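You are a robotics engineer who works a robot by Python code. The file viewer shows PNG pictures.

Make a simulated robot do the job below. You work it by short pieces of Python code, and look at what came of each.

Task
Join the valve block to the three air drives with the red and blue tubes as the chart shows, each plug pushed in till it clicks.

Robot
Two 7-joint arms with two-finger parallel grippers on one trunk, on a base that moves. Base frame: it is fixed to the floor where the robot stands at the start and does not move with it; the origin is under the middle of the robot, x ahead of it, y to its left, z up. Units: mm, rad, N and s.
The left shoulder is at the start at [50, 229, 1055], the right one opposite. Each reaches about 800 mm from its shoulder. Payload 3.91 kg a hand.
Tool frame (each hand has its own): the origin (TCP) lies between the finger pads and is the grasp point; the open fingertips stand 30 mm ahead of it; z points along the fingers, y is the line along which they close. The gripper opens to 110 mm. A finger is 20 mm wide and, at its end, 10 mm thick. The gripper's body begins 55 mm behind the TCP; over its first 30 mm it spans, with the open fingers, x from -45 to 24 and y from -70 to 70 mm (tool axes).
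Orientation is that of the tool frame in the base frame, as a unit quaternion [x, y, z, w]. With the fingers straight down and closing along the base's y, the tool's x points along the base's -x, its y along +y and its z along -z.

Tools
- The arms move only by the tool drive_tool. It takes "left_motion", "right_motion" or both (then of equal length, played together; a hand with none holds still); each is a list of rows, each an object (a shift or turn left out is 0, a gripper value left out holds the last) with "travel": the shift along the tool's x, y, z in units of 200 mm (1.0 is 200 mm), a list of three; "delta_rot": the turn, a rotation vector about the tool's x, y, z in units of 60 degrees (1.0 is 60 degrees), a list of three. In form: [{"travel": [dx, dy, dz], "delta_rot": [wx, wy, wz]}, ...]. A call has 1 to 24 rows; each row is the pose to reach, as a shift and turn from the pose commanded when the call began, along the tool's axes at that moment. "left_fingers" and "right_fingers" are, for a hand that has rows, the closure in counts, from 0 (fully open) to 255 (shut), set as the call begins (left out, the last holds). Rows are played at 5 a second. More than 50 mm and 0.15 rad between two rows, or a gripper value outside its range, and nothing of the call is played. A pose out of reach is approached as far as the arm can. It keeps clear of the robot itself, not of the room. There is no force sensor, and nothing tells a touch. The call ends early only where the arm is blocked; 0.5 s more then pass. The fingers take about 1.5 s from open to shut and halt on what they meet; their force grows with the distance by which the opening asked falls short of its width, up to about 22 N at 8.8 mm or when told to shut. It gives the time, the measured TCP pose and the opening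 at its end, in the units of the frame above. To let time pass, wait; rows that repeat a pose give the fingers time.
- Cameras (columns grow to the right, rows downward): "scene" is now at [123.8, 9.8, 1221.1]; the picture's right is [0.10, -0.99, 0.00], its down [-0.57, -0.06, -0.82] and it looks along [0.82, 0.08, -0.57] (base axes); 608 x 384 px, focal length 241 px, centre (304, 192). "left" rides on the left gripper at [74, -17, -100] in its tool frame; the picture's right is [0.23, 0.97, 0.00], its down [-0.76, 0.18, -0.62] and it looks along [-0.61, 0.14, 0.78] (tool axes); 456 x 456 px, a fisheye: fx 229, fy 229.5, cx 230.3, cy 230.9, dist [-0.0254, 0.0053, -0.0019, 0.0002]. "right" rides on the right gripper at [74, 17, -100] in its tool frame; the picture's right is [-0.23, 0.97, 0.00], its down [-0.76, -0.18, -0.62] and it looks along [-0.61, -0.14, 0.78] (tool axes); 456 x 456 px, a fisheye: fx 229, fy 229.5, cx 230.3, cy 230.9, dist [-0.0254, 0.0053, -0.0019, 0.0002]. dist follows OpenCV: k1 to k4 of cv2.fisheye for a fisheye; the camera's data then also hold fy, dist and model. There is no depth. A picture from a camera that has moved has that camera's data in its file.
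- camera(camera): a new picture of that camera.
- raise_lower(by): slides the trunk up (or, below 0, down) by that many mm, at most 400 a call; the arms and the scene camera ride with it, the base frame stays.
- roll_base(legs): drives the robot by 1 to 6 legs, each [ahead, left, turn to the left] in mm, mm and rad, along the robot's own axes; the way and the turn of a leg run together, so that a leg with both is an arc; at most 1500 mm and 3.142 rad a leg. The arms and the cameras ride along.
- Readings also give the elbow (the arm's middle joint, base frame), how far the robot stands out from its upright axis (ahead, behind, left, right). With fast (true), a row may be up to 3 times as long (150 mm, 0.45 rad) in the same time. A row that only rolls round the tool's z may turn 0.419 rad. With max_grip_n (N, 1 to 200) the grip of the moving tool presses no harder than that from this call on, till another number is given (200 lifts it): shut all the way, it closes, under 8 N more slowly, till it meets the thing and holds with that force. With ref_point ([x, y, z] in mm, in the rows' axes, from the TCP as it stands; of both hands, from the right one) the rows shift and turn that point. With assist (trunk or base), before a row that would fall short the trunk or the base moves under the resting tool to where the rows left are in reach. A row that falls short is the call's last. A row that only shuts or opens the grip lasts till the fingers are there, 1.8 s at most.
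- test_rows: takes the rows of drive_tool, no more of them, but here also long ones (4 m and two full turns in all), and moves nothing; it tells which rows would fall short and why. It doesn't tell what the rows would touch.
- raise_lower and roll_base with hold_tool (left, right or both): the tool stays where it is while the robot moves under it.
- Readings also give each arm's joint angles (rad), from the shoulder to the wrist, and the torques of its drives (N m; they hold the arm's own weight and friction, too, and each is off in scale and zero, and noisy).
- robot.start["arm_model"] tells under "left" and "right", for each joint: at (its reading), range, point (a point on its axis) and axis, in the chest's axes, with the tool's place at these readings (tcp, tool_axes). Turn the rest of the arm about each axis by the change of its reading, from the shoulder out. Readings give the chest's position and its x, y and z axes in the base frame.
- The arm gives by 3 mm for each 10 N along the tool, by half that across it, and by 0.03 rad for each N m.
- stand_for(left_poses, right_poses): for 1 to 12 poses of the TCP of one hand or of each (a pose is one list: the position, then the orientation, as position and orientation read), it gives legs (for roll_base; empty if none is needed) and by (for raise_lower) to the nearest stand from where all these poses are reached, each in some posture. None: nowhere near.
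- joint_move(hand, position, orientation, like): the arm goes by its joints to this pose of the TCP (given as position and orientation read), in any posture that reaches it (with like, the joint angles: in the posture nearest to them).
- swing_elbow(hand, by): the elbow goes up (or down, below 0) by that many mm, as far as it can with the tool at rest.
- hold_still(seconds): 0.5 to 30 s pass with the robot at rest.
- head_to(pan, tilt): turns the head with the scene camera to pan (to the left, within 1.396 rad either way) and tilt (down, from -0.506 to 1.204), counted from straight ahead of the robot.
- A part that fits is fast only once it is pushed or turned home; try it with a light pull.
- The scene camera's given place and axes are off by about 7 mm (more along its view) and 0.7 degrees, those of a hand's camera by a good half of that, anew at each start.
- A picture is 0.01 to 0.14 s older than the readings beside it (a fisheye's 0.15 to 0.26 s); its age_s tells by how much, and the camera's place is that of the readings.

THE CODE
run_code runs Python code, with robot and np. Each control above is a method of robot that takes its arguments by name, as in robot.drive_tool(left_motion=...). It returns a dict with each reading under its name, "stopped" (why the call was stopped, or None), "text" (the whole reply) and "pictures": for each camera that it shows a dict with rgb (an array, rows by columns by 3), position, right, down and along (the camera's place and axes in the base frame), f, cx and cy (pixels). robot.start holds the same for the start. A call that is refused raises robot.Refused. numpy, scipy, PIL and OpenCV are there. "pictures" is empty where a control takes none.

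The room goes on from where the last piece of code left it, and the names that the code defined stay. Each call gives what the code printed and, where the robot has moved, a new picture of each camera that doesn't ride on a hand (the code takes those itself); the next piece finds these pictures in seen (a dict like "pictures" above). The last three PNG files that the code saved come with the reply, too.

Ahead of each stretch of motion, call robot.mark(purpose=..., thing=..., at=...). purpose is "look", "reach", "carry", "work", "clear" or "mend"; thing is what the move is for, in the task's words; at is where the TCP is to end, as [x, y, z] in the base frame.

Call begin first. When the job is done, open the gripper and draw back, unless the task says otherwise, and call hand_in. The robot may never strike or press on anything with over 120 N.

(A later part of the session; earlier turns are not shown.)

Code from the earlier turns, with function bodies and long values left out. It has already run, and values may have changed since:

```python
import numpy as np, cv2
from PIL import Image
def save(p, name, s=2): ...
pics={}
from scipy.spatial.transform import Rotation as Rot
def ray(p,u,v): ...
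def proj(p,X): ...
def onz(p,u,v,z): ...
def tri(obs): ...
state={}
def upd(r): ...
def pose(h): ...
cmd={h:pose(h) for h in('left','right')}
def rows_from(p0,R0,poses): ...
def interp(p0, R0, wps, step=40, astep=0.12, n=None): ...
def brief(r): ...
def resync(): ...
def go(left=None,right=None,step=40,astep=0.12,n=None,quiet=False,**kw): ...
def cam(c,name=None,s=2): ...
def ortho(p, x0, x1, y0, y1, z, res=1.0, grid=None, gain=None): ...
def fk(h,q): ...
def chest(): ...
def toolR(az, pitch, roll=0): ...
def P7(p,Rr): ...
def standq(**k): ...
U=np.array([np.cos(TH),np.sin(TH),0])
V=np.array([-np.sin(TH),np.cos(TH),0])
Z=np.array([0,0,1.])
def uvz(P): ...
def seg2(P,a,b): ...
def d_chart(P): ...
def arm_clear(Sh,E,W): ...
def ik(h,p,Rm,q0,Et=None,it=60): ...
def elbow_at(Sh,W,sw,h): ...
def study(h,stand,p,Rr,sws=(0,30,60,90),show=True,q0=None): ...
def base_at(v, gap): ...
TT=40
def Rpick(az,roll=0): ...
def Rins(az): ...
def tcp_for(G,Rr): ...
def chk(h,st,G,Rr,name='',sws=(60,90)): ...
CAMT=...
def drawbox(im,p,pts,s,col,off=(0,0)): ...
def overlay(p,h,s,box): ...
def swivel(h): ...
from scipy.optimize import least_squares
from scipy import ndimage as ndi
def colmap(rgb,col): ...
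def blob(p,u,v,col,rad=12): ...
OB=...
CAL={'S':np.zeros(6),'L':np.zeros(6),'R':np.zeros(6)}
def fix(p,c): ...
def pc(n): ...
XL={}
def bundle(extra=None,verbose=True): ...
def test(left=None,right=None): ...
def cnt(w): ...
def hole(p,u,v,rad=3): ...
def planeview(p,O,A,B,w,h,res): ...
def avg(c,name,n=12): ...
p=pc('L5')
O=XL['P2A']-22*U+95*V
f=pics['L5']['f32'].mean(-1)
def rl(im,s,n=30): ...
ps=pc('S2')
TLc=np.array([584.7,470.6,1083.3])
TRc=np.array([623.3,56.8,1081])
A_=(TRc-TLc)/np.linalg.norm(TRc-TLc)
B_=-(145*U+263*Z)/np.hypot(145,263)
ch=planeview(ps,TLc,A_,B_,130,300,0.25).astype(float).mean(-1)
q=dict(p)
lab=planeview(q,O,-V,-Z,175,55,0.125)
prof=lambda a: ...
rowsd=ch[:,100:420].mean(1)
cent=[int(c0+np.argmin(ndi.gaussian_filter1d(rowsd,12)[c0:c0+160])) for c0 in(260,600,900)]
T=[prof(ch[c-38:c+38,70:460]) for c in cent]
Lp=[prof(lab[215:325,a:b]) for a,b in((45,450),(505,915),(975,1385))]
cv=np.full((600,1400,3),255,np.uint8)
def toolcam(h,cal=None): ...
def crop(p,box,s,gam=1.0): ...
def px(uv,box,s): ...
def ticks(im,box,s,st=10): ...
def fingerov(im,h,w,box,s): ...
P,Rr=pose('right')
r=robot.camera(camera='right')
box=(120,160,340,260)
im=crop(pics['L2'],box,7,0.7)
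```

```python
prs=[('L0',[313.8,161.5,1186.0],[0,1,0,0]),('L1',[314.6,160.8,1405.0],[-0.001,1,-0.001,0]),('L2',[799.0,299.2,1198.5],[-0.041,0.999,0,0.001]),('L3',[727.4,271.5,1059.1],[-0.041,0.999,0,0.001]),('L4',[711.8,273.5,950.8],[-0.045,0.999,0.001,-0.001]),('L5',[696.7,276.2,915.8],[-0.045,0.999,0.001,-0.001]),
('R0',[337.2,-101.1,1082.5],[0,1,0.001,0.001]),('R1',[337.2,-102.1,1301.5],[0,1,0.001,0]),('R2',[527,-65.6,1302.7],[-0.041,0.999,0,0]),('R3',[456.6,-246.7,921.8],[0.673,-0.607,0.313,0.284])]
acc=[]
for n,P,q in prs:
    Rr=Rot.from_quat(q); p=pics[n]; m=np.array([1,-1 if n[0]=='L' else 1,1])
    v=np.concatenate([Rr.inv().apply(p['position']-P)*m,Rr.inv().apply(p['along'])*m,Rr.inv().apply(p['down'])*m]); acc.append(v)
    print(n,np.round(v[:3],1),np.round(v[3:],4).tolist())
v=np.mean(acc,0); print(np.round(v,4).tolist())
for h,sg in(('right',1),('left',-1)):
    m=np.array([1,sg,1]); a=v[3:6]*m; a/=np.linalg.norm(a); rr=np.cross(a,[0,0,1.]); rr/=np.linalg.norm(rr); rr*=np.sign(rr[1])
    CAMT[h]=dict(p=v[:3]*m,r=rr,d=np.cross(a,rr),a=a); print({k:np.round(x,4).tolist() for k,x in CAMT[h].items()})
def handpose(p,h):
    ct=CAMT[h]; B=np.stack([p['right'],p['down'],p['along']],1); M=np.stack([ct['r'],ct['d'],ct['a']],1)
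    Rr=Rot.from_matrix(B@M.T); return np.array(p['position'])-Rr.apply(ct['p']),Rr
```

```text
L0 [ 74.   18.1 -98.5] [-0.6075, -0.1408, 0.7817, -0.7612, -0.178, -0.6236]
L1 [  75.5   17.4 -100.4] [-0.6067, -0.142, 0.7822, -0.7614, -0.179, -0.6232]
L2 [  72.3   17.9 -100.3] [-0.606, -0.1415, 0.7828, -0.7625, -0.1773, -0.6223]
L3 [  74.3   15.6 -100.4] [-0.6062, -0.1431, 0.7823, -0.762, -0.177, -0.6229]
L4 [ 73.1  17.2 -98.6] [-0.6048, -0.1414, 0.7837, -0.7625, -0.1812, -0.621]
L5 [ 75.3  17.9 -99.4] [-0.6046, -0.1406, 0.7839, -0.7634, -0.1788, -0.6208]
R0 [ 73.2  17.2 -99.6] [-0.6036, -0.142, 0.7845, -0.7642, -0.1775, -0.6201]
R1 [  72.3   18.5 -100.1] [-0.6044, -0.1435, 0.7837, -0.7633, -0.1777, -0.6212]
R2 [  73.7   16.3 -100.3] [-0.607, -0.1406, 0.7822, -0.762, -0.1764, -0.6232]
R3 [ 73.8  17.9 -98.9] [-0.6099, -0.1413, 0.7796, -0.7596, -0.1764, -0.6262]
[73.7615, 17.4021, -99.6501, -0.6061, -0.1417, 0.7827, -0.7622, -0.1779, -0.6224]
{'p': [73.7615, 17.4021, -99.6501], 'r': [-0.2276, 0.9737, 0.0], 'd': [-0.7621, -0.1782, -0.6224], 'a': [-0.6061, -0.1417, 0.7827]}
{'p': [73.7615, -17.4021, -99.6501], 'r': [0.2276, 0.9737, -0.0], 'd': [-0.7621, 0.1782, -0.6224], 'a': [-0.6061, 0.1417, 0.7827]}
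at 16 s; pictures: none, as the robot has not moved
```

```python
for k,uv in {'3A':(131,165.5),'2A':(207.5,179),'1A':(283.5,195.5),'2B':(197.5,229),'1B':(264.5,241)}.items(): OB['P'+k]['L5']=hole(pics['L5'],*uv,rad=4)
OB['bfR']['R3']=blob(pics['R3'],243,228,'b',24)
raw={n:dict(pics[n]) for n,_,_ in prs}
def from_tcp(p,h,P,Rr):
    ct=CAMT[h]; q=dict(p); q['position']=np.array(P)+Rr.apply(ct['p']); q['right'],q['down'],q['along']=Rr.apply(ct['r']),Rr.apply(ct['d']),Rr.apply(ct['a']); return q
FING=[('R',110,-1,1,(146.3,203.0)),('R',110,-1,-1,(156.2,223.0)),('R',110,1,1,(312.3,168.5)),('R',110,1,-1,(313.2,193.5)),('R',40.8,-1,1,(193.3,191.0)),('R',40.8,-1,-1,(201.2,213.5)),('R',40.8,1,1,(258.8,177.5)),
('L',110,-1,1,(152.6,176.2)),('L',110,-1,-1,(151.2,200.5)),('L',110,1,1,(312.8,209.5)),('L',110,1,-1,(303.3,229))]
FP=[9.2,1.0]
def fing_res(cal,X=None,show=False):
    def rr(a,g): return np.concatenate([proj(toolcam('right' if c=='R' else 'left',cal[c]),np.array([sx*a,sy*(w/2+g),30]))-uv for c,w,sy,sx,uv in FING])
    r0=rr(9,0); J=np.stack([rr(10,0)-r0,rr(9,1)-r0],1); d=np.linalg.lstsq(J,-r0,rcond=None)[0]
    if show: print('pad half width, gap',9+d[0],d[1],np.round(r0+J@d,1))
    return (r0+J@d)/0.5
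np.set_printoptions(precision=1,suppress=True,linewidth=160)
for mode in('cam','tcp'):
    for n,P,q in prs: pics[n]=raw[n] if mode=='cam' else from_tcp(raw[n],'left' if n[0]=='L' else 'right',P,Rot.from_quat(q))
    print('=====',mode); dp=bundle(fing_res,verbose=False); fing_res(CAL,show=True)
    print('pose adj rms',np.sqrt(np.mean([v**2 for n,v in dp.items() if n[0]!='S'],0)).round(2).tolist()); print(XL['bfR'],XL['P2A'],XL['PTB'])
```

```text
===== cam
S [  3.9  -4.2   8.4 -14.7   4.3 -14.7] +- [2.1 1.4 1.  1.8 2.4 1.6]
L [-2.4 -2.9 -2.7  2.5  2.   1.9] +- [0.3 0.3 0.9 1.7 1.7 1.4]
R [ 0.1  0.7  3.1 -0.5  6.  -1.2] +- [0.3 0.3 0.9 1.6 1.4 1.3]
{'L2': 0.11, 'S2': 0.1, 'R2': 0.15, 'S1': 0.11, 'S0': 0.07, 'R1': 0.15, 'L1': 0.19, 'L3': 0.12, 'L4': 0.1, 'R0': 0.21, 'L0': 0.13, 'R3': 0.06, 'L5': 0.08}
pad half width, gap 9.034906238666784 0.6760438414618152 [-0.1 -0.3  0.   0.4 -0.1  0.   0.1 -0.4 -0.1  0.1  0.2  0.4 -0.1  0.  -0.1  0.3  0.1 -0.4  0.1 -0.1 -0.3  0.1]
pose adj rms [0.36, 0.71, 0.26, 0.89, 0.69, 0.58]
[ 458.5 -264.2  827.1] [689.4 255.9 875.3] [750.5  59.6 875.5]
===== tcp
S [  3.2  -5.1   8.7 -15.2   5.4 -15.2] +- [2.1 1.4 1.  1.8 2.4 1.6]
L [-2.2 -3.1 -2.9  1.2  1.1  1.4] +- [0.3 0.3 0.9 1.6 1.7 1.4]
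R [ 0.2  0.5  2.8 -1.9  5.4 -2.3] +- [0.3 0.3 0.9 1.5 1.4 1.3]
{'L2': 0.09, 'S2': 0.09, 'R2': 0.12, 'S1': 0.11, 'S0': 0.06, 'R1': 0.1, 'L1': 0.21, 'L3': 0.11, 'L4': 0.13, 'R0': 0.19, 'L0': 0.1, 'R3': 0.05, 'L5': 0.12}
pad half width, gap 9.051205077813753 0.7335536482181677 [-0.1 -0.4  0.1  0.3 -0.1  0.1  0.1 -0.4 -0.2  0.1  0.1  0.3 -0.1  0.  -0.   0.3  0.1 -0.4  0.1 -0.1 -0.2  0.1]
pose adj rms [0.5, 0.41, 0.17, 0.55, 0.54, 0.4]
[ 459.  -264.2  827.9] [689.3 255.4 877. ] [750.1  59.8 876.6]
at 16 s; pictures: none, as the robot has not moved
```

```python
def shot(h,name,n=6):
    ps=[robot.camera(camera=h)['pictures'][h] for _ in range(n)]
    p=dict(ps[-1]); p['f32']=np.mean([q['rgb'].astype(np.float32) for q in ps],0); p['rgb']=np.clip(p['f32']+0.5,0,255).astype(np.uint8)
    if h!='scene':
        P,Rr=pose(h); p['rawpos']=p['position']; p=from_tcp(p,h,P,Rr); p['tcp']=(P,Rr)
        d=np.linalg.norm(p['position']-p['rawpos'])
        if d>3: print('pose mismatch',p['position']-p['rawpos'])
    pics[name]=p; return p
def cylpts(C,a,r,l,n=28):
    a=a/np.linalg.norm(a); e1=np.cross(a,[0.13,0.21,0.97]); e1/=np.linalg.norm(e1); e2=np.cross(a,e1)
    t=np.linspace(0,2*np.pi,n,endpoint=False)[:,None]; ring=r*(np.cos(t)*e1+np.sin(t)*e2)
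    return np.concatenate([C+a*l/2+ring,C-a*l/2+ring])
from scipy.spatial import ConvexHull
def hull_sd(uv,Q):
    eq=ConvexHull(uv).equations; return (Q@eq[:,:2].T+eq[:,2]).max(1)
def fitcyl(p,col,model,x0,pad=7,sig=0.55,wmask=None,prior=None,show=None):
    # model(x)->(C,a,r,l)
    uv=proj(p,cylpts(*model(x0))); lo=np.floor(uv.min(0)-pad).astype(int); hi=np.ceil(uv.max(0)+pad).astype(int)
    lo=np.maximum(lo,0); hi=np.minimum(hi,np.array(p['rgb'].shape[1::-1]))
    m=colmap(p.get('f32',p['rgb']),col)[lo[1]:hi[1],lo[0]:hi[0]]
    vv,uu=np.mgrid[lo[1]:hi[1],lo[0]:hi[0]]; Q=np.stack([uu.ravel(),vv.ravel()],1).astype(float)
    top=np.percentile(m[m>0.5*m.max()],50); bg=np.median(m[m<0.3*top])
    al=np.clip(((m.ravel()-bg)/(top-bg)-0.2)/0.55,0,1)
    W=np.ones(len(Q)) if wmask is None else wmask(Q)
    def res(x,s):
        d=hull_sd(proj(p,cylpts(*model(x))),Q); e=W*(1/(1+np.exp(np.clip(d/s*1.7,-30,30)))-al)
        return e if prior is None else np.concatenate([e,prior(x)])
    x=np.array(x0,float)
    for s in(2.0,sig): x=least_squares(res,x,args=(s,),loss='soft_l1',f_scale=0.4,diff_step=None,x_scale=1.0).x
    if show:
        box=(max(0,lo[0]-14),max(0,lo[1]-14),hi[0]+14,hi[1]+14); s=10; im=crop(p,box,s,0.8); uv=proj(p,cylpts(*model(x)))
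        cv2.polylines(im,[np.array([px(q,box,s) for q in uv[ConvexHull(uv).vertices]])],True,(255,255,0),1,cv2.LINE_AA); Image.fromarray(im).save(show)
    return x
def azv(az,el=0): a=np.radians(az); e=np.radians(el); return np.array([np.cos(a)*np.cos(e),np.sin(a)*np.cos(e),np.sin(e)])
ZP=827.8
x=fitcyl(pc('R3'),'b',lambda x:(np.array([x[0],x[1],ZP]),azv(x[2]),x[3],x[4]),[459,-264,-84,6.5,26],show='a.png'); print(x.round(2).tolist())
x=fitcyl(pc('S0'),'b',lambda x:(np.array([x[0],x[1],ZP]),azv(x[2]),x[3],x[4]),[459,-264,-84,6.5,26]); print(x.round(2).tolist())
x=fitcyl(pc('R0'),'b',lambda x:(np.array([x[0],x[1],ZP]),azv(x[2]),x[3],x[4]),[459,-264,-84,6.5,26]); print(x.round(2).tolist())
```

```text
[459.18, -263.96, -85.11, 6.81, 24.74]
[458.61, -263.83, -85.01, 6.76, 20.83]
[458.79, -263.77, -86.3, 6.91, 22.1]
at 16 s; pictures: a.png
```

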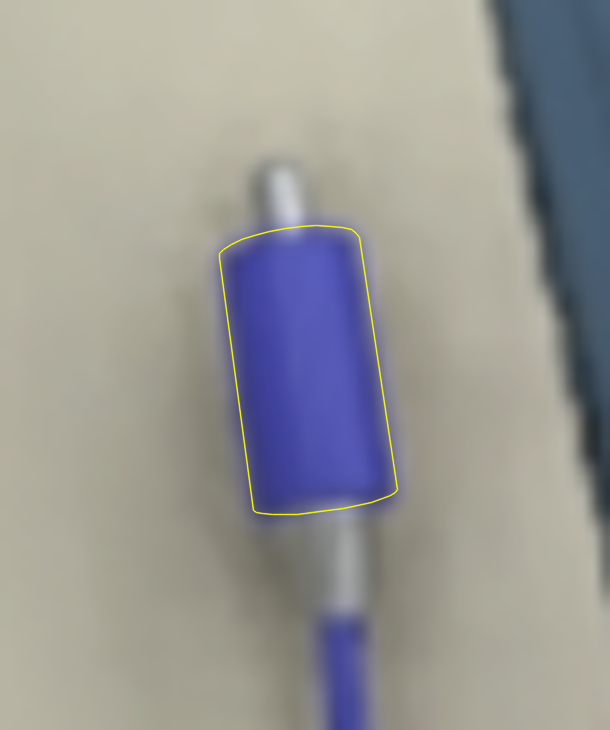

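```python
GT=np.array([-2.8,0,28.5]); AT=np.array([np.sin(np.radians(TT)),0,np.cos(np.radians(TT))]); NT=np.array([AT[2],0,-AT[0]])
def tcp_for(G,Rr,g=None): return np.asarray(G,float)-Rr.apply(GT if g is None else g)
G=np.array([459.1,-264.0,ZP]); Rr=Rpick(-85.1)
robot.mark(purpose="reach",thing="plug of the near blue tube",at=tcp_for(G,Rr).tolist())
resync(); tgt=tcp_for(G+[0,0,8],Rr); r=go(right=[(tgt,Rr)],step=25); print(tgt-pose('right')[0],np.degrees((Rr*pose('right')[1].inv()).as_rotvec()))
shot('right','R4'); shot('left','L6',10)
x=fitcyl(pc('R4'),'b',lambda x:(np.array([x[0],x[1],ZP]),azv(x[2]),x[3],x[4]),[459,-264,-84,6.5,26],show='a.png'); print(x.round(2).tolist())
save(pics['R4'],'right.png')
```

```text
left [697.  276.3 916.1] [-0.045, 0.999, 0.001, -0.001] w 110.1 elbow [477.1, 403.1, 1268.2] q [1.587, 0.525, -2.196, 1.279, -1.353, 0.991, -2.449]
right [ 457.3 -245.   855.1] [0.67, -0.61, 0.312, 0.285] w 40.8 elbow [542.0, -292.8, 1190.2] q [1.335, 0.353, -2.489, 1.96, -2.002, 1.642, -2.813]
t 17.1 base [181.2, 8.0, 0.081] chest [182.3, 7.8, 1275.8] stopped None
[0.1 1.  1.2] [ 0.  -0.1 -0.4]
[458.14, -261.85, -84.93, 6.58, 22.97]
at 17 s; pictures: scene, a.png, right.png
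```

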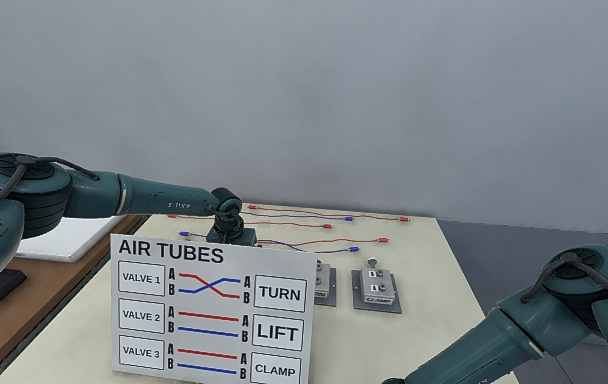

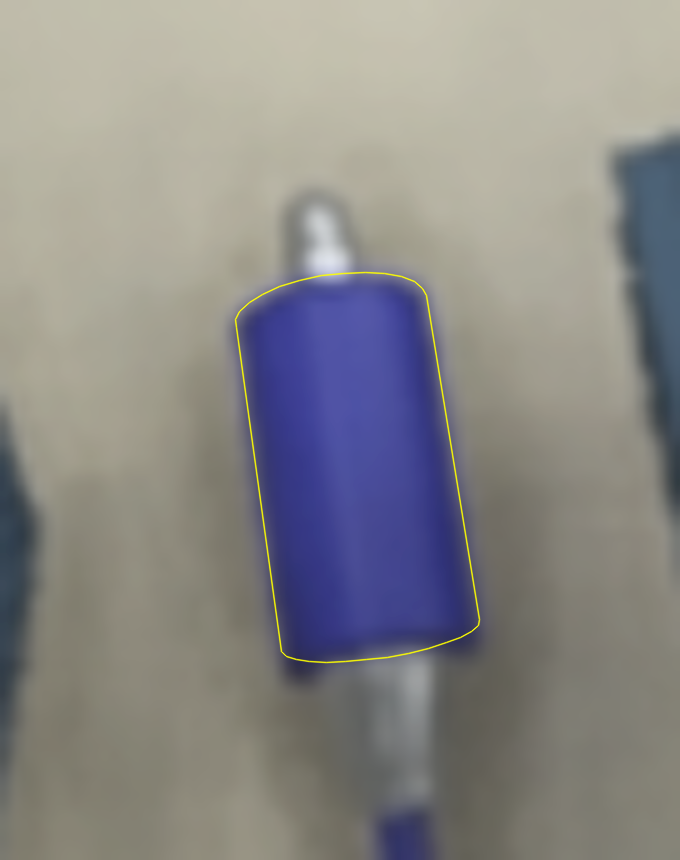

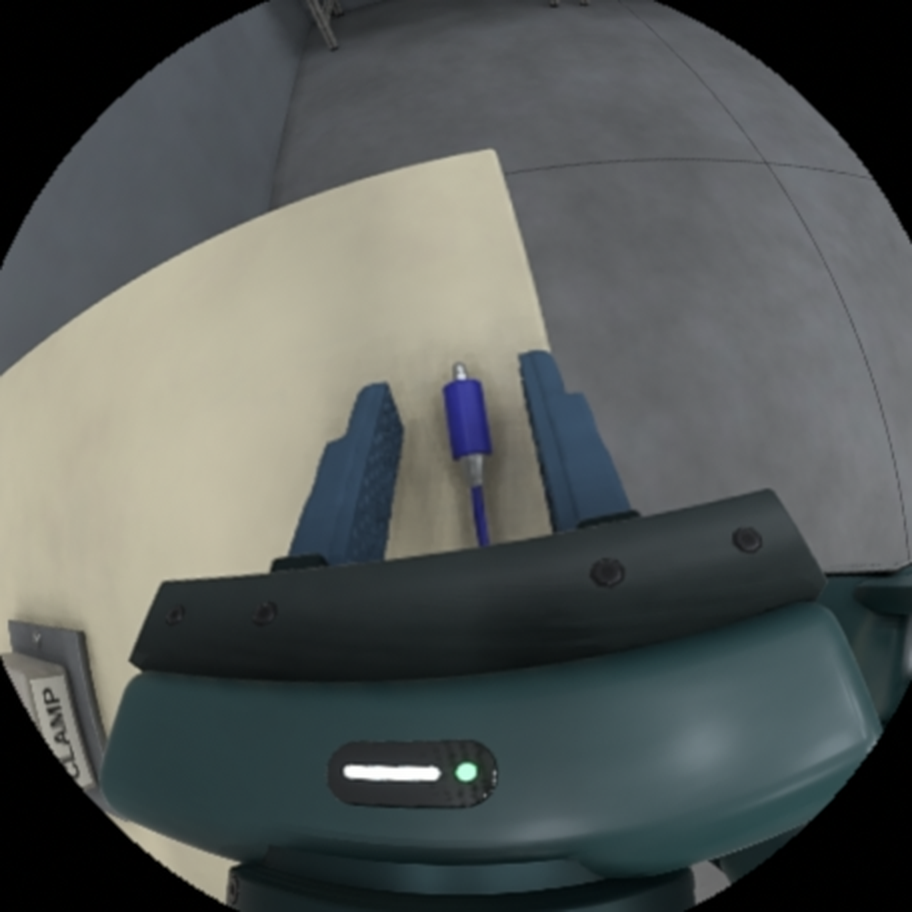

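```python
def occl(p,C,a,l=25.5,extra=None):
    # pixels hidden by collar, tube and nipple
    hs=[proj(p,cylpts(C-a*(l/2+5),a,4.8,10)),proj(p,cylpts(C-a*(l/2+25),a,4.5,30)),proj(p,cylpts(C+a*(l/2+4),a,3.2,7))]+(extra or [])
    return lambda Q: np.all([hull_sd(h,Q)>0.5 for h in hs],0).astype(float)
def fit_table(n,col,x,y,az,free=False,show=None,z=None):
    p=pc(n); z=ZP if z is None else z
    v=np.array([x,y,az]+([6.8,25.5] if free else []),float)
    model=lambda v:(np.array([v[0],v[1],z]),azv(v[2]),*(v[3:5] if free else (PR,PL)))
    for _ in range(3):
        C,a,_,_=model(v); v=fitcyl(p,col,model,v,wmask=occl(p,C,a),show=show)
    return v
PR,PL=6.8,25.5
for n in('R3','R4'): print(n,fit_table(n,'b',459,-263,-85,True,show=n+'.png').round(2).tolist())
print(pics['R4']['position']-pics['R4']['rawpos'],pics['R3']['position']-raw['R3']['position'])
```

```text
R3 [459.17, -263.77, -85.06, 6.81, 24.39]
R4 [458.12, -261.61, -84.96, 6.56, 23.03]
[ 0.3 -0.1  0.8] [0.4 0.6 0.5]
at 17 s; pictures: R3.png, R4.png
```

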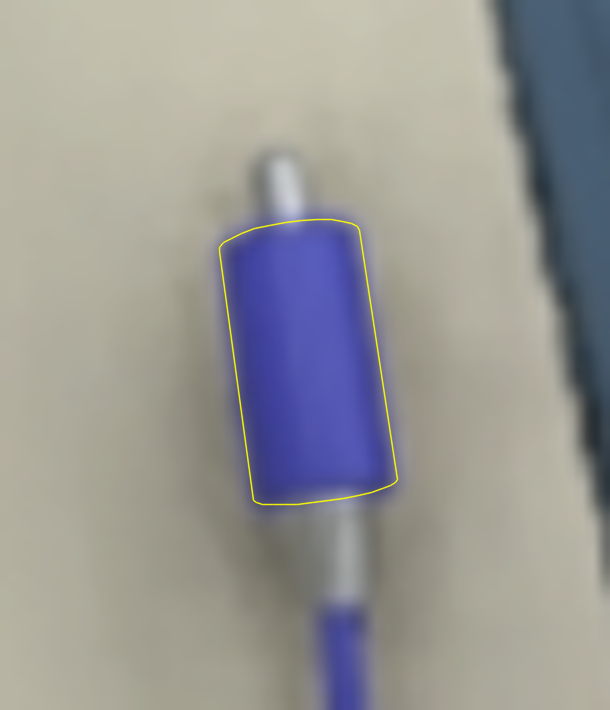

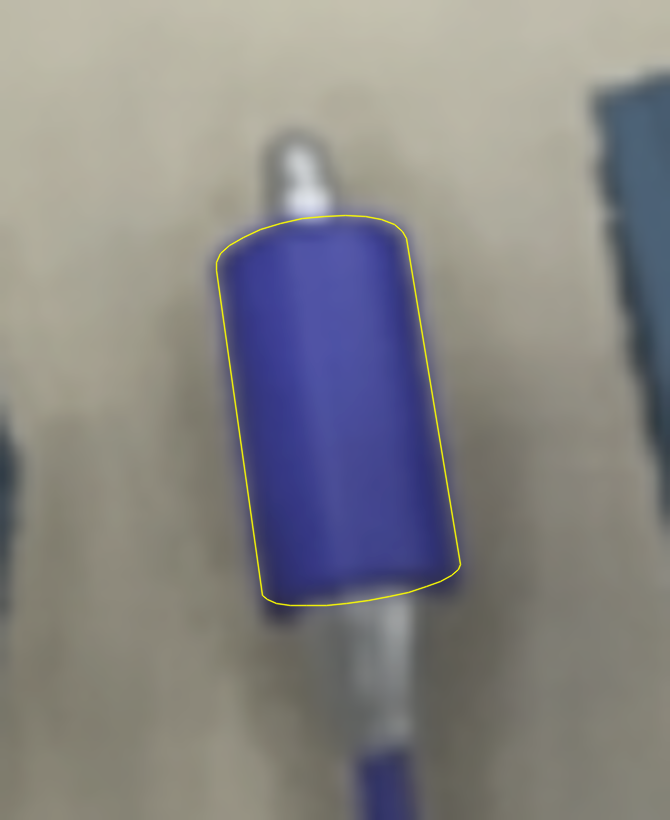

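```python
def colmap(rgb,col):
    a=rgb.astype(float); i=0 if col=='r' else 2
    return 200*(a[...,i]-np.maximum(a[...,1],a[...,2-i]))/(a[...,i]+a[...,1]+30)
for n in('R3','R4'): print(n,fit_table(n,'b',459,-263,-85,True).round(2).tolist())
v=fit_table('R4','b',459,-263,-85,True)
resync(); P,Rr=pose('right')
G=np.array([v[0],v[1],ZP-1.3]); tgt=tcp_for(G,Rr); print(tgt-P, np.degrees(np.arctan2(*Rr.apply(AT)[1::-1])))
r=go(right=[(tgt,Rr)],n=2); print(tgt-pose('right')[0]); print(r['right_joint torques'])
shot('right','R5'); shot('left','L7',10)
print(fit_table('R5','b',v[0],v[1],-85,True).round(2).tolist())
def grip(h,c,**k):
    r=upd(robot.drive_tool(**{h+'_motion':[{}],h+'_fingers':c},**k)); print(h,'width',r[h+'_width'],r[h+'_position'],r['stopped']); return r
r=grip('right',255)
shot('right','R6')
box=(170,150,300,280)
Image.fromarray(np.concatenate([crop(pics[n],box,6,0.8) for n in('R5','R6')],1)).save('a.png')
```

```text
R3 [459.25, -263.64, -85.2, 6.87, 24.43]
R4 [458.11, -261.31, -84.89, 6.58, 23.35]
[-1.   3.6 -8.1] -84.66612529198804
left [696.9 276.3 916.1] [-0.045, 0.999, 0.001, -0.001] w 110.1 elbow [477.1, 403.1, 1268.2] q [1.587, 0.525, -2.196, 1.279, -1.353, 0.991, -2.449]
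right [ 457.2 -241.4  846.4] [0.67, -0.61, 0.312, 0.285] w 40.8 elbow [542.1, -286.0, 1182.3] q [1.312, 0.335, -2.485, 1.93, -2.004, 1.635, -2.813]
t 17.8 base [181.2, 8.0, 0.081] chest [182.2, 7.9, 1275.8] stopped None
[-0.9  0.   0.6]
[10.09, -0.87, 2.96, 2.48, 0.13, 0.39, -0.06]
[458.7, -260.77, -85.24, 6.62, 23.59]
right width 12.9 [457.3, -241.3, 846.4] None
at 19 s; pictures: scene, a.png
```

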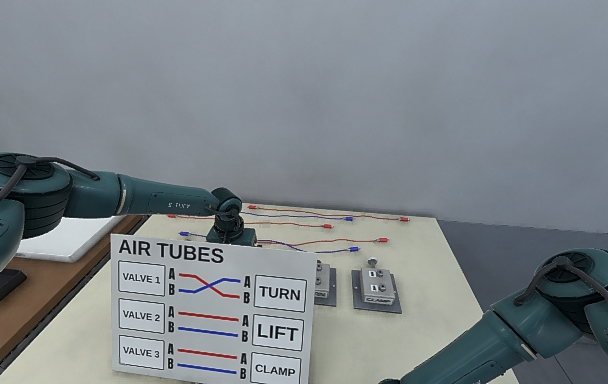

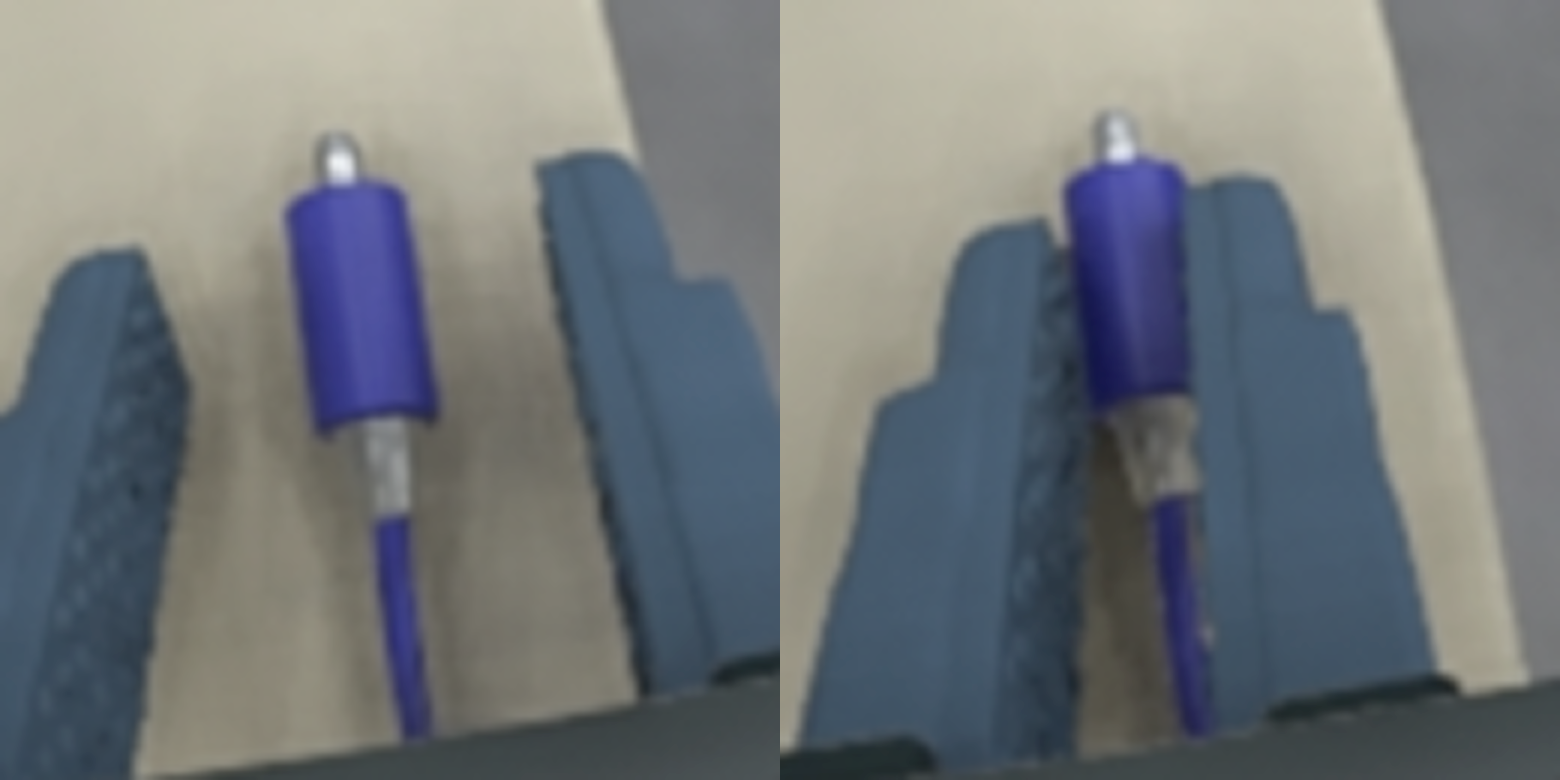

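```python
shot('left','L8',10)
ims=[]
for n in('L5','L6','L7','L8'):
    q=pc(n); q['rgb']=rl(pics[n]['f32'].mean(-1).astype(np.float32),0.9,12)
    O=XL['P2A']-22*U+95*V; O[2]=872
    im=planeview(q,O,-V,-Z,175,55,0.125); ims.append(cv2.resize(np.clip((im-30)*2.2,0,255).astype(np.uint8),(1400,200)))
Image.fromarray(np.concatenate(ims,0)).save('a.png')
OB['PCA']={'R2':hole(pics['R2'],222,185.5,2),'S2':hole(pics['S2'],383,286.5,2),'L2':hole(pics['L2'],54,58.5,2),'S1':hole(pics['S1'],357.5,232.5,1)}
OB['PCB']={'R2':hole(pics['R2'],225,199.5,2),'S2':hole(pics['S2'],380,272.5,2),'L2':hole(pics['L2'],52,77,2),'L3':hole(pics['L3'],13,126,2)}
for k in('PCA','PCB'): print(k,[onz(pc(n),*uv,876.5).round(1).tolist() for n,uv in OB[k].items()])
del OB['PCA'],OB['PCB']
st=(182,8,4.66,1275.8); qr=state['right_joint angles']
for az in(-90,-105,-120,-135):
    print(az,end=' '); study('right',st,tcp_for([764,-107,890],Rins(az)),Rins(az),(60,75),q0=qr)
```

```text
PCA [[721.1, -114.6, 876.5], [721.5, -114.1, 876.5], [727.0, -98.8, 876.5], [722.8, -113.6, 876.5]]
PCB [[764.9, -110.7, 876.5], [765.8, -110.2, 876.5], [769.8, -95.4, 876.5], [764.9, -111.2, 876.5]]
-90 d=560
    sw60 clr 289/199 q [1.4, 0.6, -2.1, 1.0, -0.5, 0.9, -3.0] ERR 360/5
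    sw75 clr 289/199 q [1.3, 0.6, -1.8, 1.0, -0.8, 0.9, -3.0] ERR 336/4
-105 d=526
    sw60 clr 272/199 q [1.4, 0.7, -2.1, 1.2, -0.6, 0.5, -3.0] ERR 302/6
    sw75 clr 272/199 q [1.3, 0.7, -1.8, 1.2, -0.9, 0.6, -3.0] ERR 265/3
-120 d=494
    sw60 clr 249/199 q [1.5, 0.7, -2.2, 1.4, -0.9, 0.3, -3.0] ERR 192/5
    sw75 clr 249/199 q [1.3, 0.8, -1.9, 1.4, -1.3, 0.4, -3.0] ERR 151/1
-135 d=468
    sw60 clr 222/199 q [1.5, 0.7, -2.2, 1.5, -2.1, 0.2, -2.5]
    sw75 clr 222/199 q [1.3, 0.8, -1.9, 1.5, -2.0, 0.4, -2.8]
at 19 s; pictures: a.png
```

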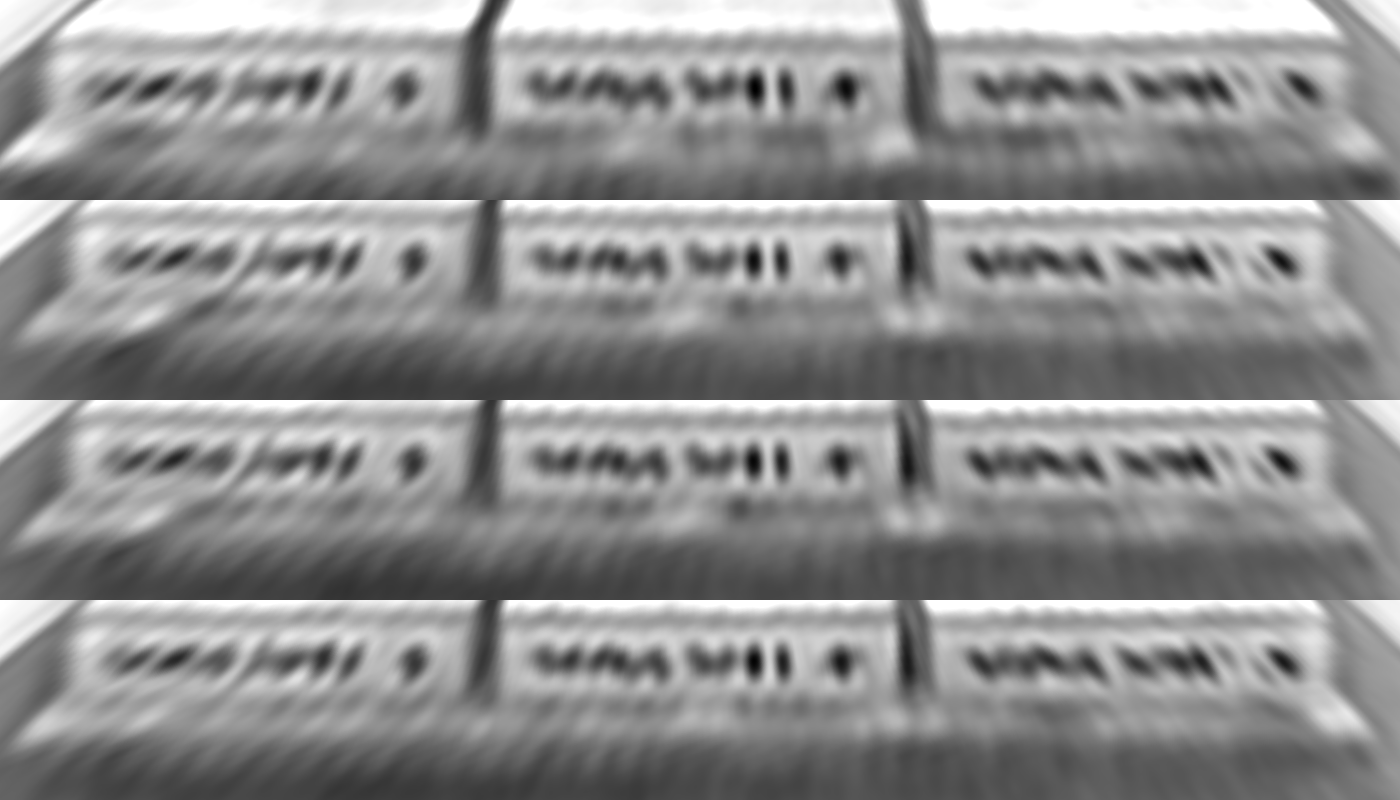

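```python
PORT={k[1:]:v.copy() for k,v in XL.items() if k[0]=='P'}
PORT['CA']=np.array([721.4,-114.2,876.5]); PORT['CB']=np.array([765.2,-110.6,876.5])
for k in PORT: PORT[k][2]=876.5; print(k,PORT[k])
Gin={'right':GT+AT*2.0}
TIP=12.0+7.5  # barrel centre to nipple tip
def W_(G,Rr,h='right'): return (tcp_for(G,Rr,Gin[h]),Rr)
P,R0=cmd['right']
for az in(-130,-140,-150):
    wps=[(P+[0,-10,40],R0),W_([490,-500,1100],toolR(-105,5)),W_([680,-300,1030],toolR(az,-25)),W_(PORT['CB']+[0,0,60],Rins(az)),W_(PORT['CB']+[0,0,10],Rins(az))]
    print(az); test(right=wps)
```

```text
3A [694.1 200.7 876.5]
2A [689.3 255.4 876.5]
1A [684.7 310.  876.5]
3B [737.9 204.  876.5]
2B [733.4 258.9 876.5]
1B [728.5 313.6 876.5]
TA [706.4  56.1 876.5]
TB [750.1  59.8 876.5]
LA [670.9 473.1 876.5]
LB [714.5 476.9 876.5]
CA [ 721.4 -114.2  876.5]
CB [ 765.2 -110.6  876.5]
-130
right hand would fall short: row 2, 3, 4 (row 2: joint 3, 7 at its end (1 is at the shoulder); short by 254.0 mm and 0.628 rad; another posture of the arm reaches the last pose; with assist the robot looks for a place from which the rows are in reach)
-140
right hand would fall short: row 2, 3, 4 (row 2: joint 3, 7 at its end (1 is at the shoulder); short by 254.0 mm and 0.628 rad; another posture of the arm reaches the last pose; with assist the robot looks for a place from which the rows are in reach)
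-150
right hand would fall short: row 2, 3 (row 2: joint 3, 7 at its end (1 is at the shoulder); short by 254.0 mm and 0.628 rad; another posture of the arm reaches the last pose; with assist the robot looks for a place from which the rows are in reach)
at 19 s; pictures: scene
```

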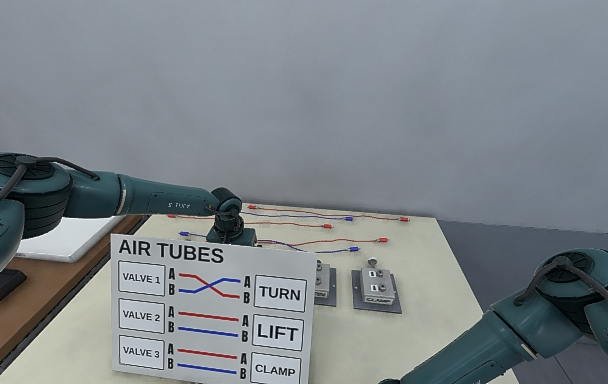

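```python
def testq(left=None,right=None):
    a={}
    for h,w in(('left',left),('right',right)):
        if w is not None: a[h+'_motion']=rows_from(*cmd[h],w)
    return robot.test_rows(**a)['text']
for az1,p1 in((170,10),(150,10),(150,-15),(130,0),(170,-20)):
  for az in(-140,-155):
    wps=[(P+[0,-10,40],R0),W_([480,-330,960],toolR(-150,25)),W_([490,-510,1080],toolR(az1,p1)),W_([680,-280,1030],toolR(-170,-20)),W_(PORT['CB']+[0,0,60],Rins(az)),W_(PORT['CB']+[0,0,10],Rins(az))]
    print(az1,p1,az,testq(right=wps)[:170])
```

```text
170 10 -140 every row is in reach
170 10 -155 every row is in reach
150 10 -140 every row is in reach
150 10 -155 every row is in reach
150 -15 -140 every row is in reach
150 -15 -155 every row is in reach
130 0 -140 every row is in reach
130 0 -155 every row is in reach
170 -20 -140 every row is in reach
170 -20 -155 every row is in reach
at 19 s; pictures: scene
```

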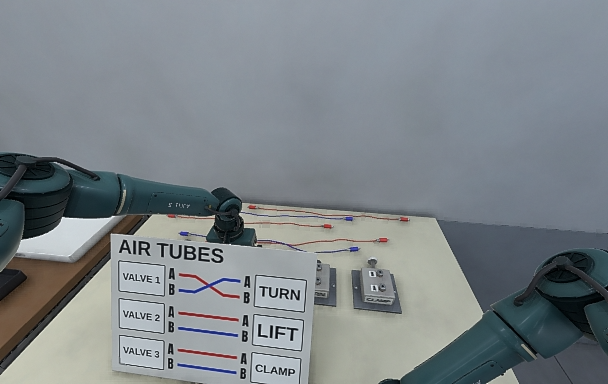

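```python
resync(); P,R0=cmd['right']
wps=[(P+[0,-10,40],R0),W_([480,-330,960],toolR(-150,25)),W_([490,-510,1080],toolR(170,-20))]
robot.mark(purpose="carry",thing="blue tube to CLAMP B",at=wps[-1][0].tolist())
r=go(right=wps,left=[([696,284,917],toolR(190,0))])
r=upd(robot.head_to(pan=-0.25,tilt=1.0))
shot('left','L9',10); shot('right','R7'); shot('scene','S4',3)
save(pics['S4'],'scene.png')
box=(170,150,300,280)
Image.fromarray(np.concatenate([crop(pics[n],box,6,0.8) for n in('R6','R7')],1)).save('a.png')
```

```text
left [695.9 285.6 917. ] [-0.087, 0.996, -0.002, -0.002] w 110.1 elbow [474.8, 406.1, 1267.0] q [1.571, 0.55, -2.169, 1.272, -1.367, 1.002, -2.388]
right [ 477.6 -506.  1109.2] [0.084, 0.981, -0.017, 0.175] w 12.9 elbow [125.0, -489.0, 1204.1] q [2.011, 2.197, -1.749, 2.168, -1.765, 1.52, -2.923]
t 23.3 base [181.2, 8.0, 0.081] chest [182.2, 8.4, 1276.9] stopped None
at 25 s; pictures: scene, scene.png, a.png
```

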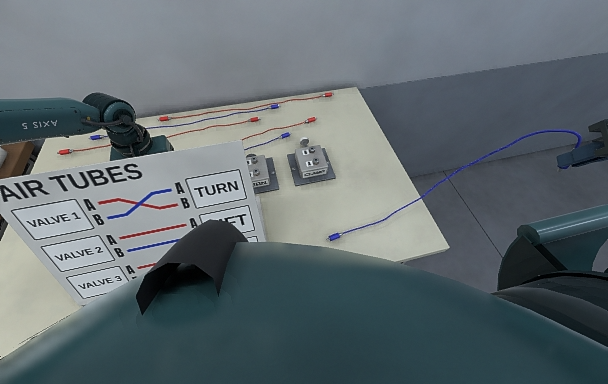

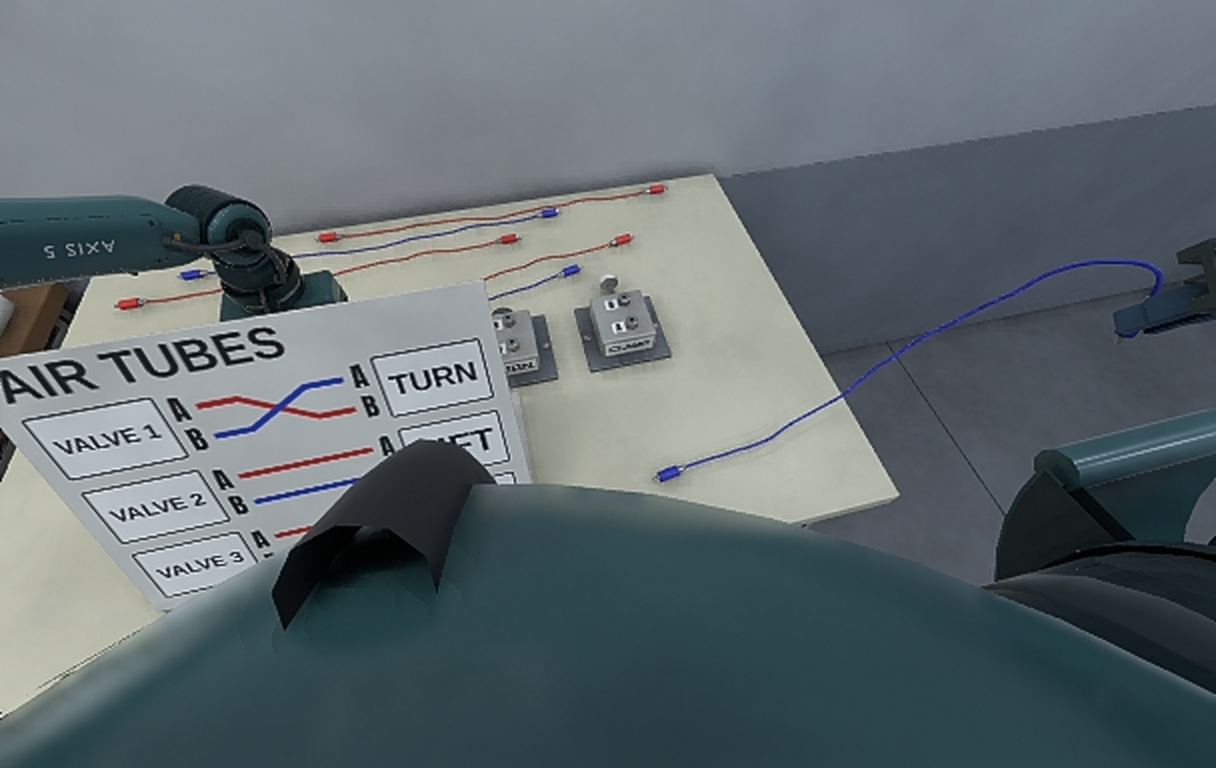

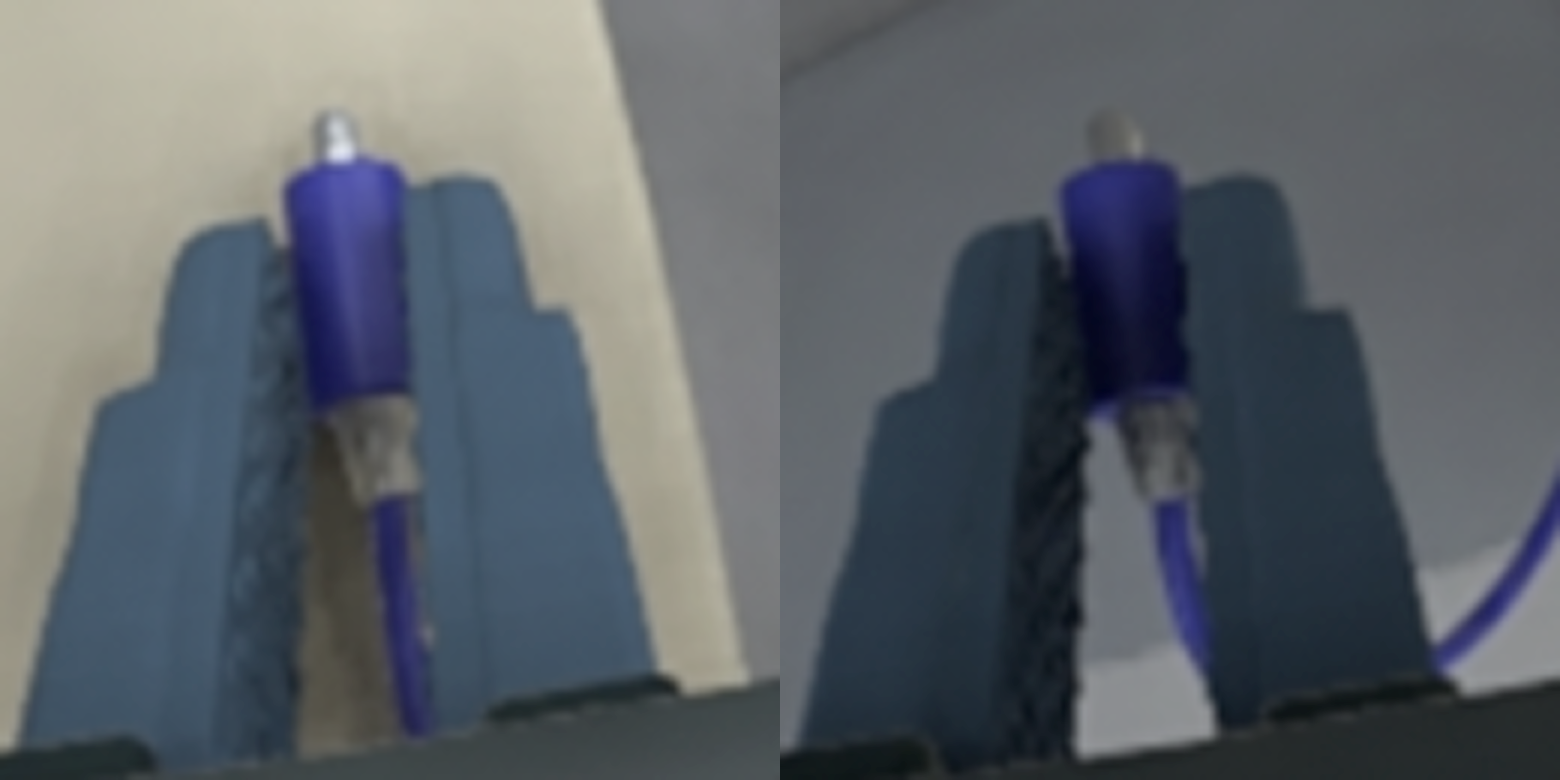

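```python
print(onz(pc('S4'),334,237,ZP))
resync(); az=-140
wps=[W_([680,-280,1030],toolR(-170,-25)),W_(PORT['CB']+[0,0,65],Rins(az)),W_(PORT['CB']+[0,0,TIP+16],Rins(az))]
print(testq(right=wps))
robot.mark(purpose="carry",thing="blue plug to CLAMP B",at=wps[-1][0].tolist())
r=go(right=wps,left=[([696,292,917],toolR(196,0))],step=35)
print(wps[-1][0]-pose('right')[0],np.degrees((wps[-1][1]*pose('right')[1].inv()).as_rotvec()))
shot('left','L10',10); shot('right','R8'); shot('scene','S5',6)
save(pics['R8'],'right.png')
Image.fromarray(crop(pics['S5'],(240,100,400,220),8)).save('a.png')
```

```text
[ 503.8 -124.1  827.8]
every row is in reach
left [695.5 291.5 916.2] [-0.138, 0.99, -0.001, 0.001] w 110.1 elbow [472.5, 411.8, 1271.0] q [1.569, 0.56, -2.176, 1.274, -1.372, 0.991, -2.288]
right [ 750.2 -124.1  934.2] [-0.32, 0.882, 0.118, 0.324] w 12.9 elbow [495.5, -400.9, 1239.2] q [1.443, 0.778, -2.046, 1.611, -2.208, 0.37, -2.452]
t 28.2 base [181.2, 8.0, 0.081] chest [184.5, 7.0, 1279.3] stopped None
[-0.7  0.3 -0.2] [-0.3  0.2  0.1]
at 28 s; pictures: scene, right.png, a.png
```

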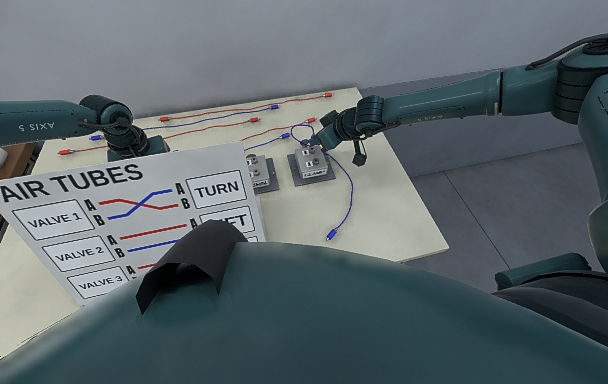

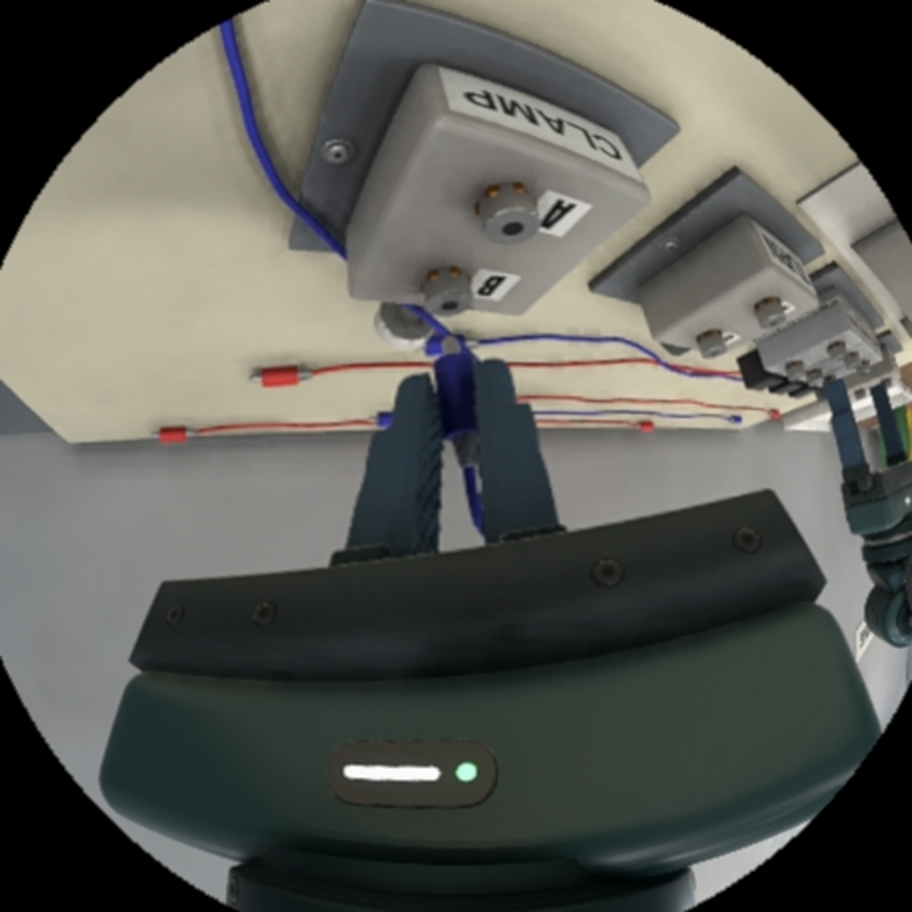

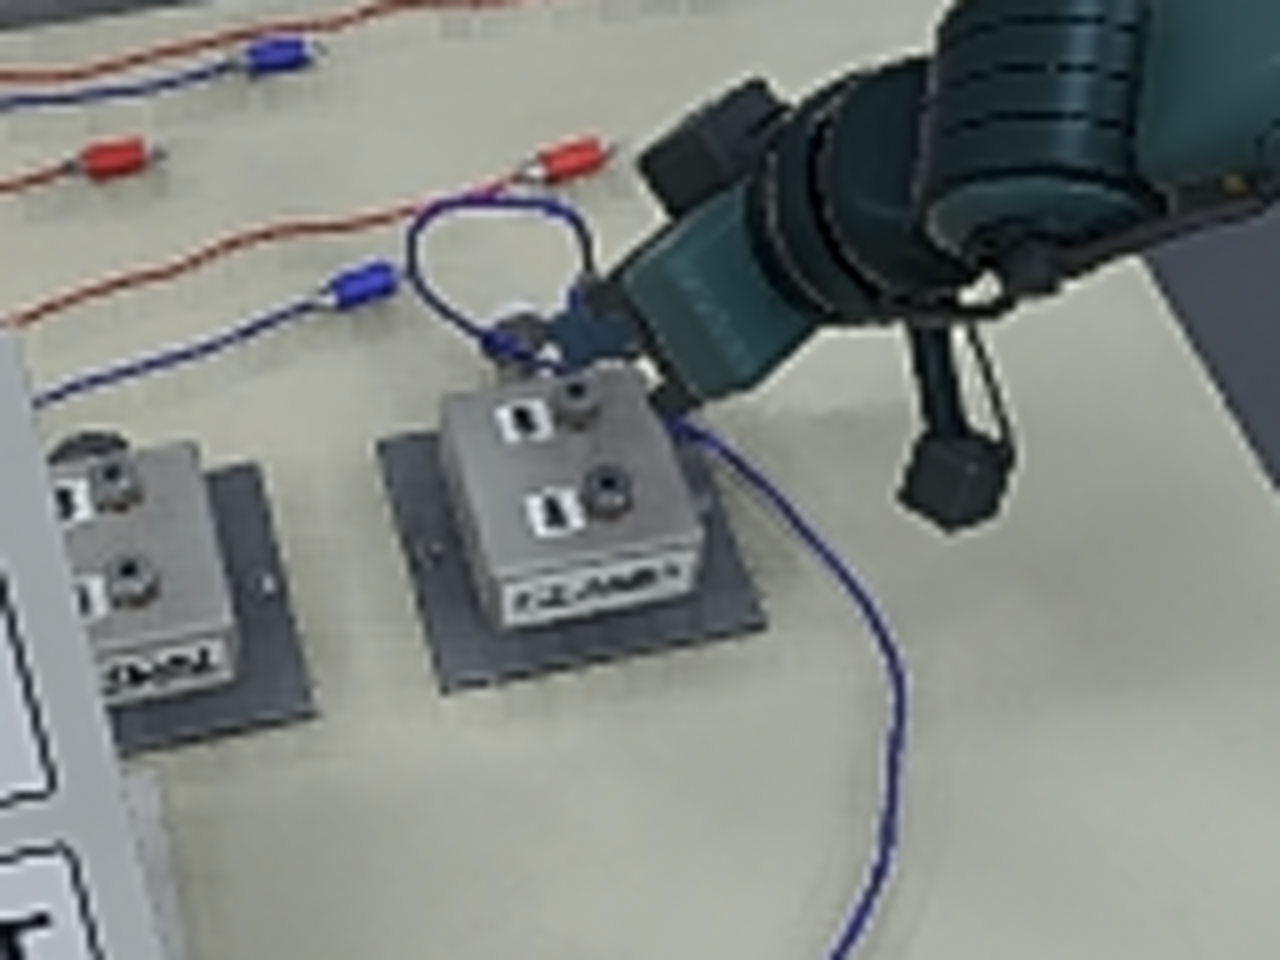

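```python
def view(n,h,box,s,port=None,gam=0.7,g=None,a=None):
    p=pc(n); im=crop(p,box,s,gam); ticks(im,box,s)
    P,Rr=pics[n]['tcp']; g=Gin[h] if g is None else g; a=AT if a is None else a
    C=P+Rr.apply(g); aw=Rr.apply(a)
    for pts,col in((cylpts(C,aw,6.8,24),(255,255,0)),(cylpts(C+aw*15.75,aw,2.6,7.5),(255,128,0))):
        uv=proj(p,pts); cv2.polylines(im,[np.array([px(q,box,s) for q in uv[ConvexHull(uv).vertices]])],True,col,1,cv2.LINE_AA)
    for k in ([] if port is None else port):
        t=np.linspace(0,2*np.pi,40)[:,None]
        for r_ in(3,9): cv2.polylines(im,[np.array([px(q,box,s) for q in proj(p,PORT[k]+r_*(np.cos(t)*U+np.sin(t)*V))])],True,(0,255,0),1,cv2.LINE_AA)
    return im
box=(190,80,300,230)
Image.fromarray(np.concatenate([view('R8','right',box,7,['CA','CB']),crop(pics['R8'],box,7,0.7)],1)).save('a.png')
for k,uv in(('CA',(256.5,114.5)),('CB',(225,152.5))):
    h_=hole(pics['R8'],*uv,rad=5); print(k,h_,onz(pc('R8'),*h_,876.5),PORT[k])
```

```text
CA (np.float64(255.68616312685458), np.float64(113.95932087663815)) [ 722.8 -112.   876.5] [ 721.4 -114.2  876.5]
CB (np.float64(224.40933099801782), np.float64(152.53250909476566)) [ 766.7 -108.3  876.5] [ 765.2 -110.6  876.5]
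at 28 s; pictures: a.png
```

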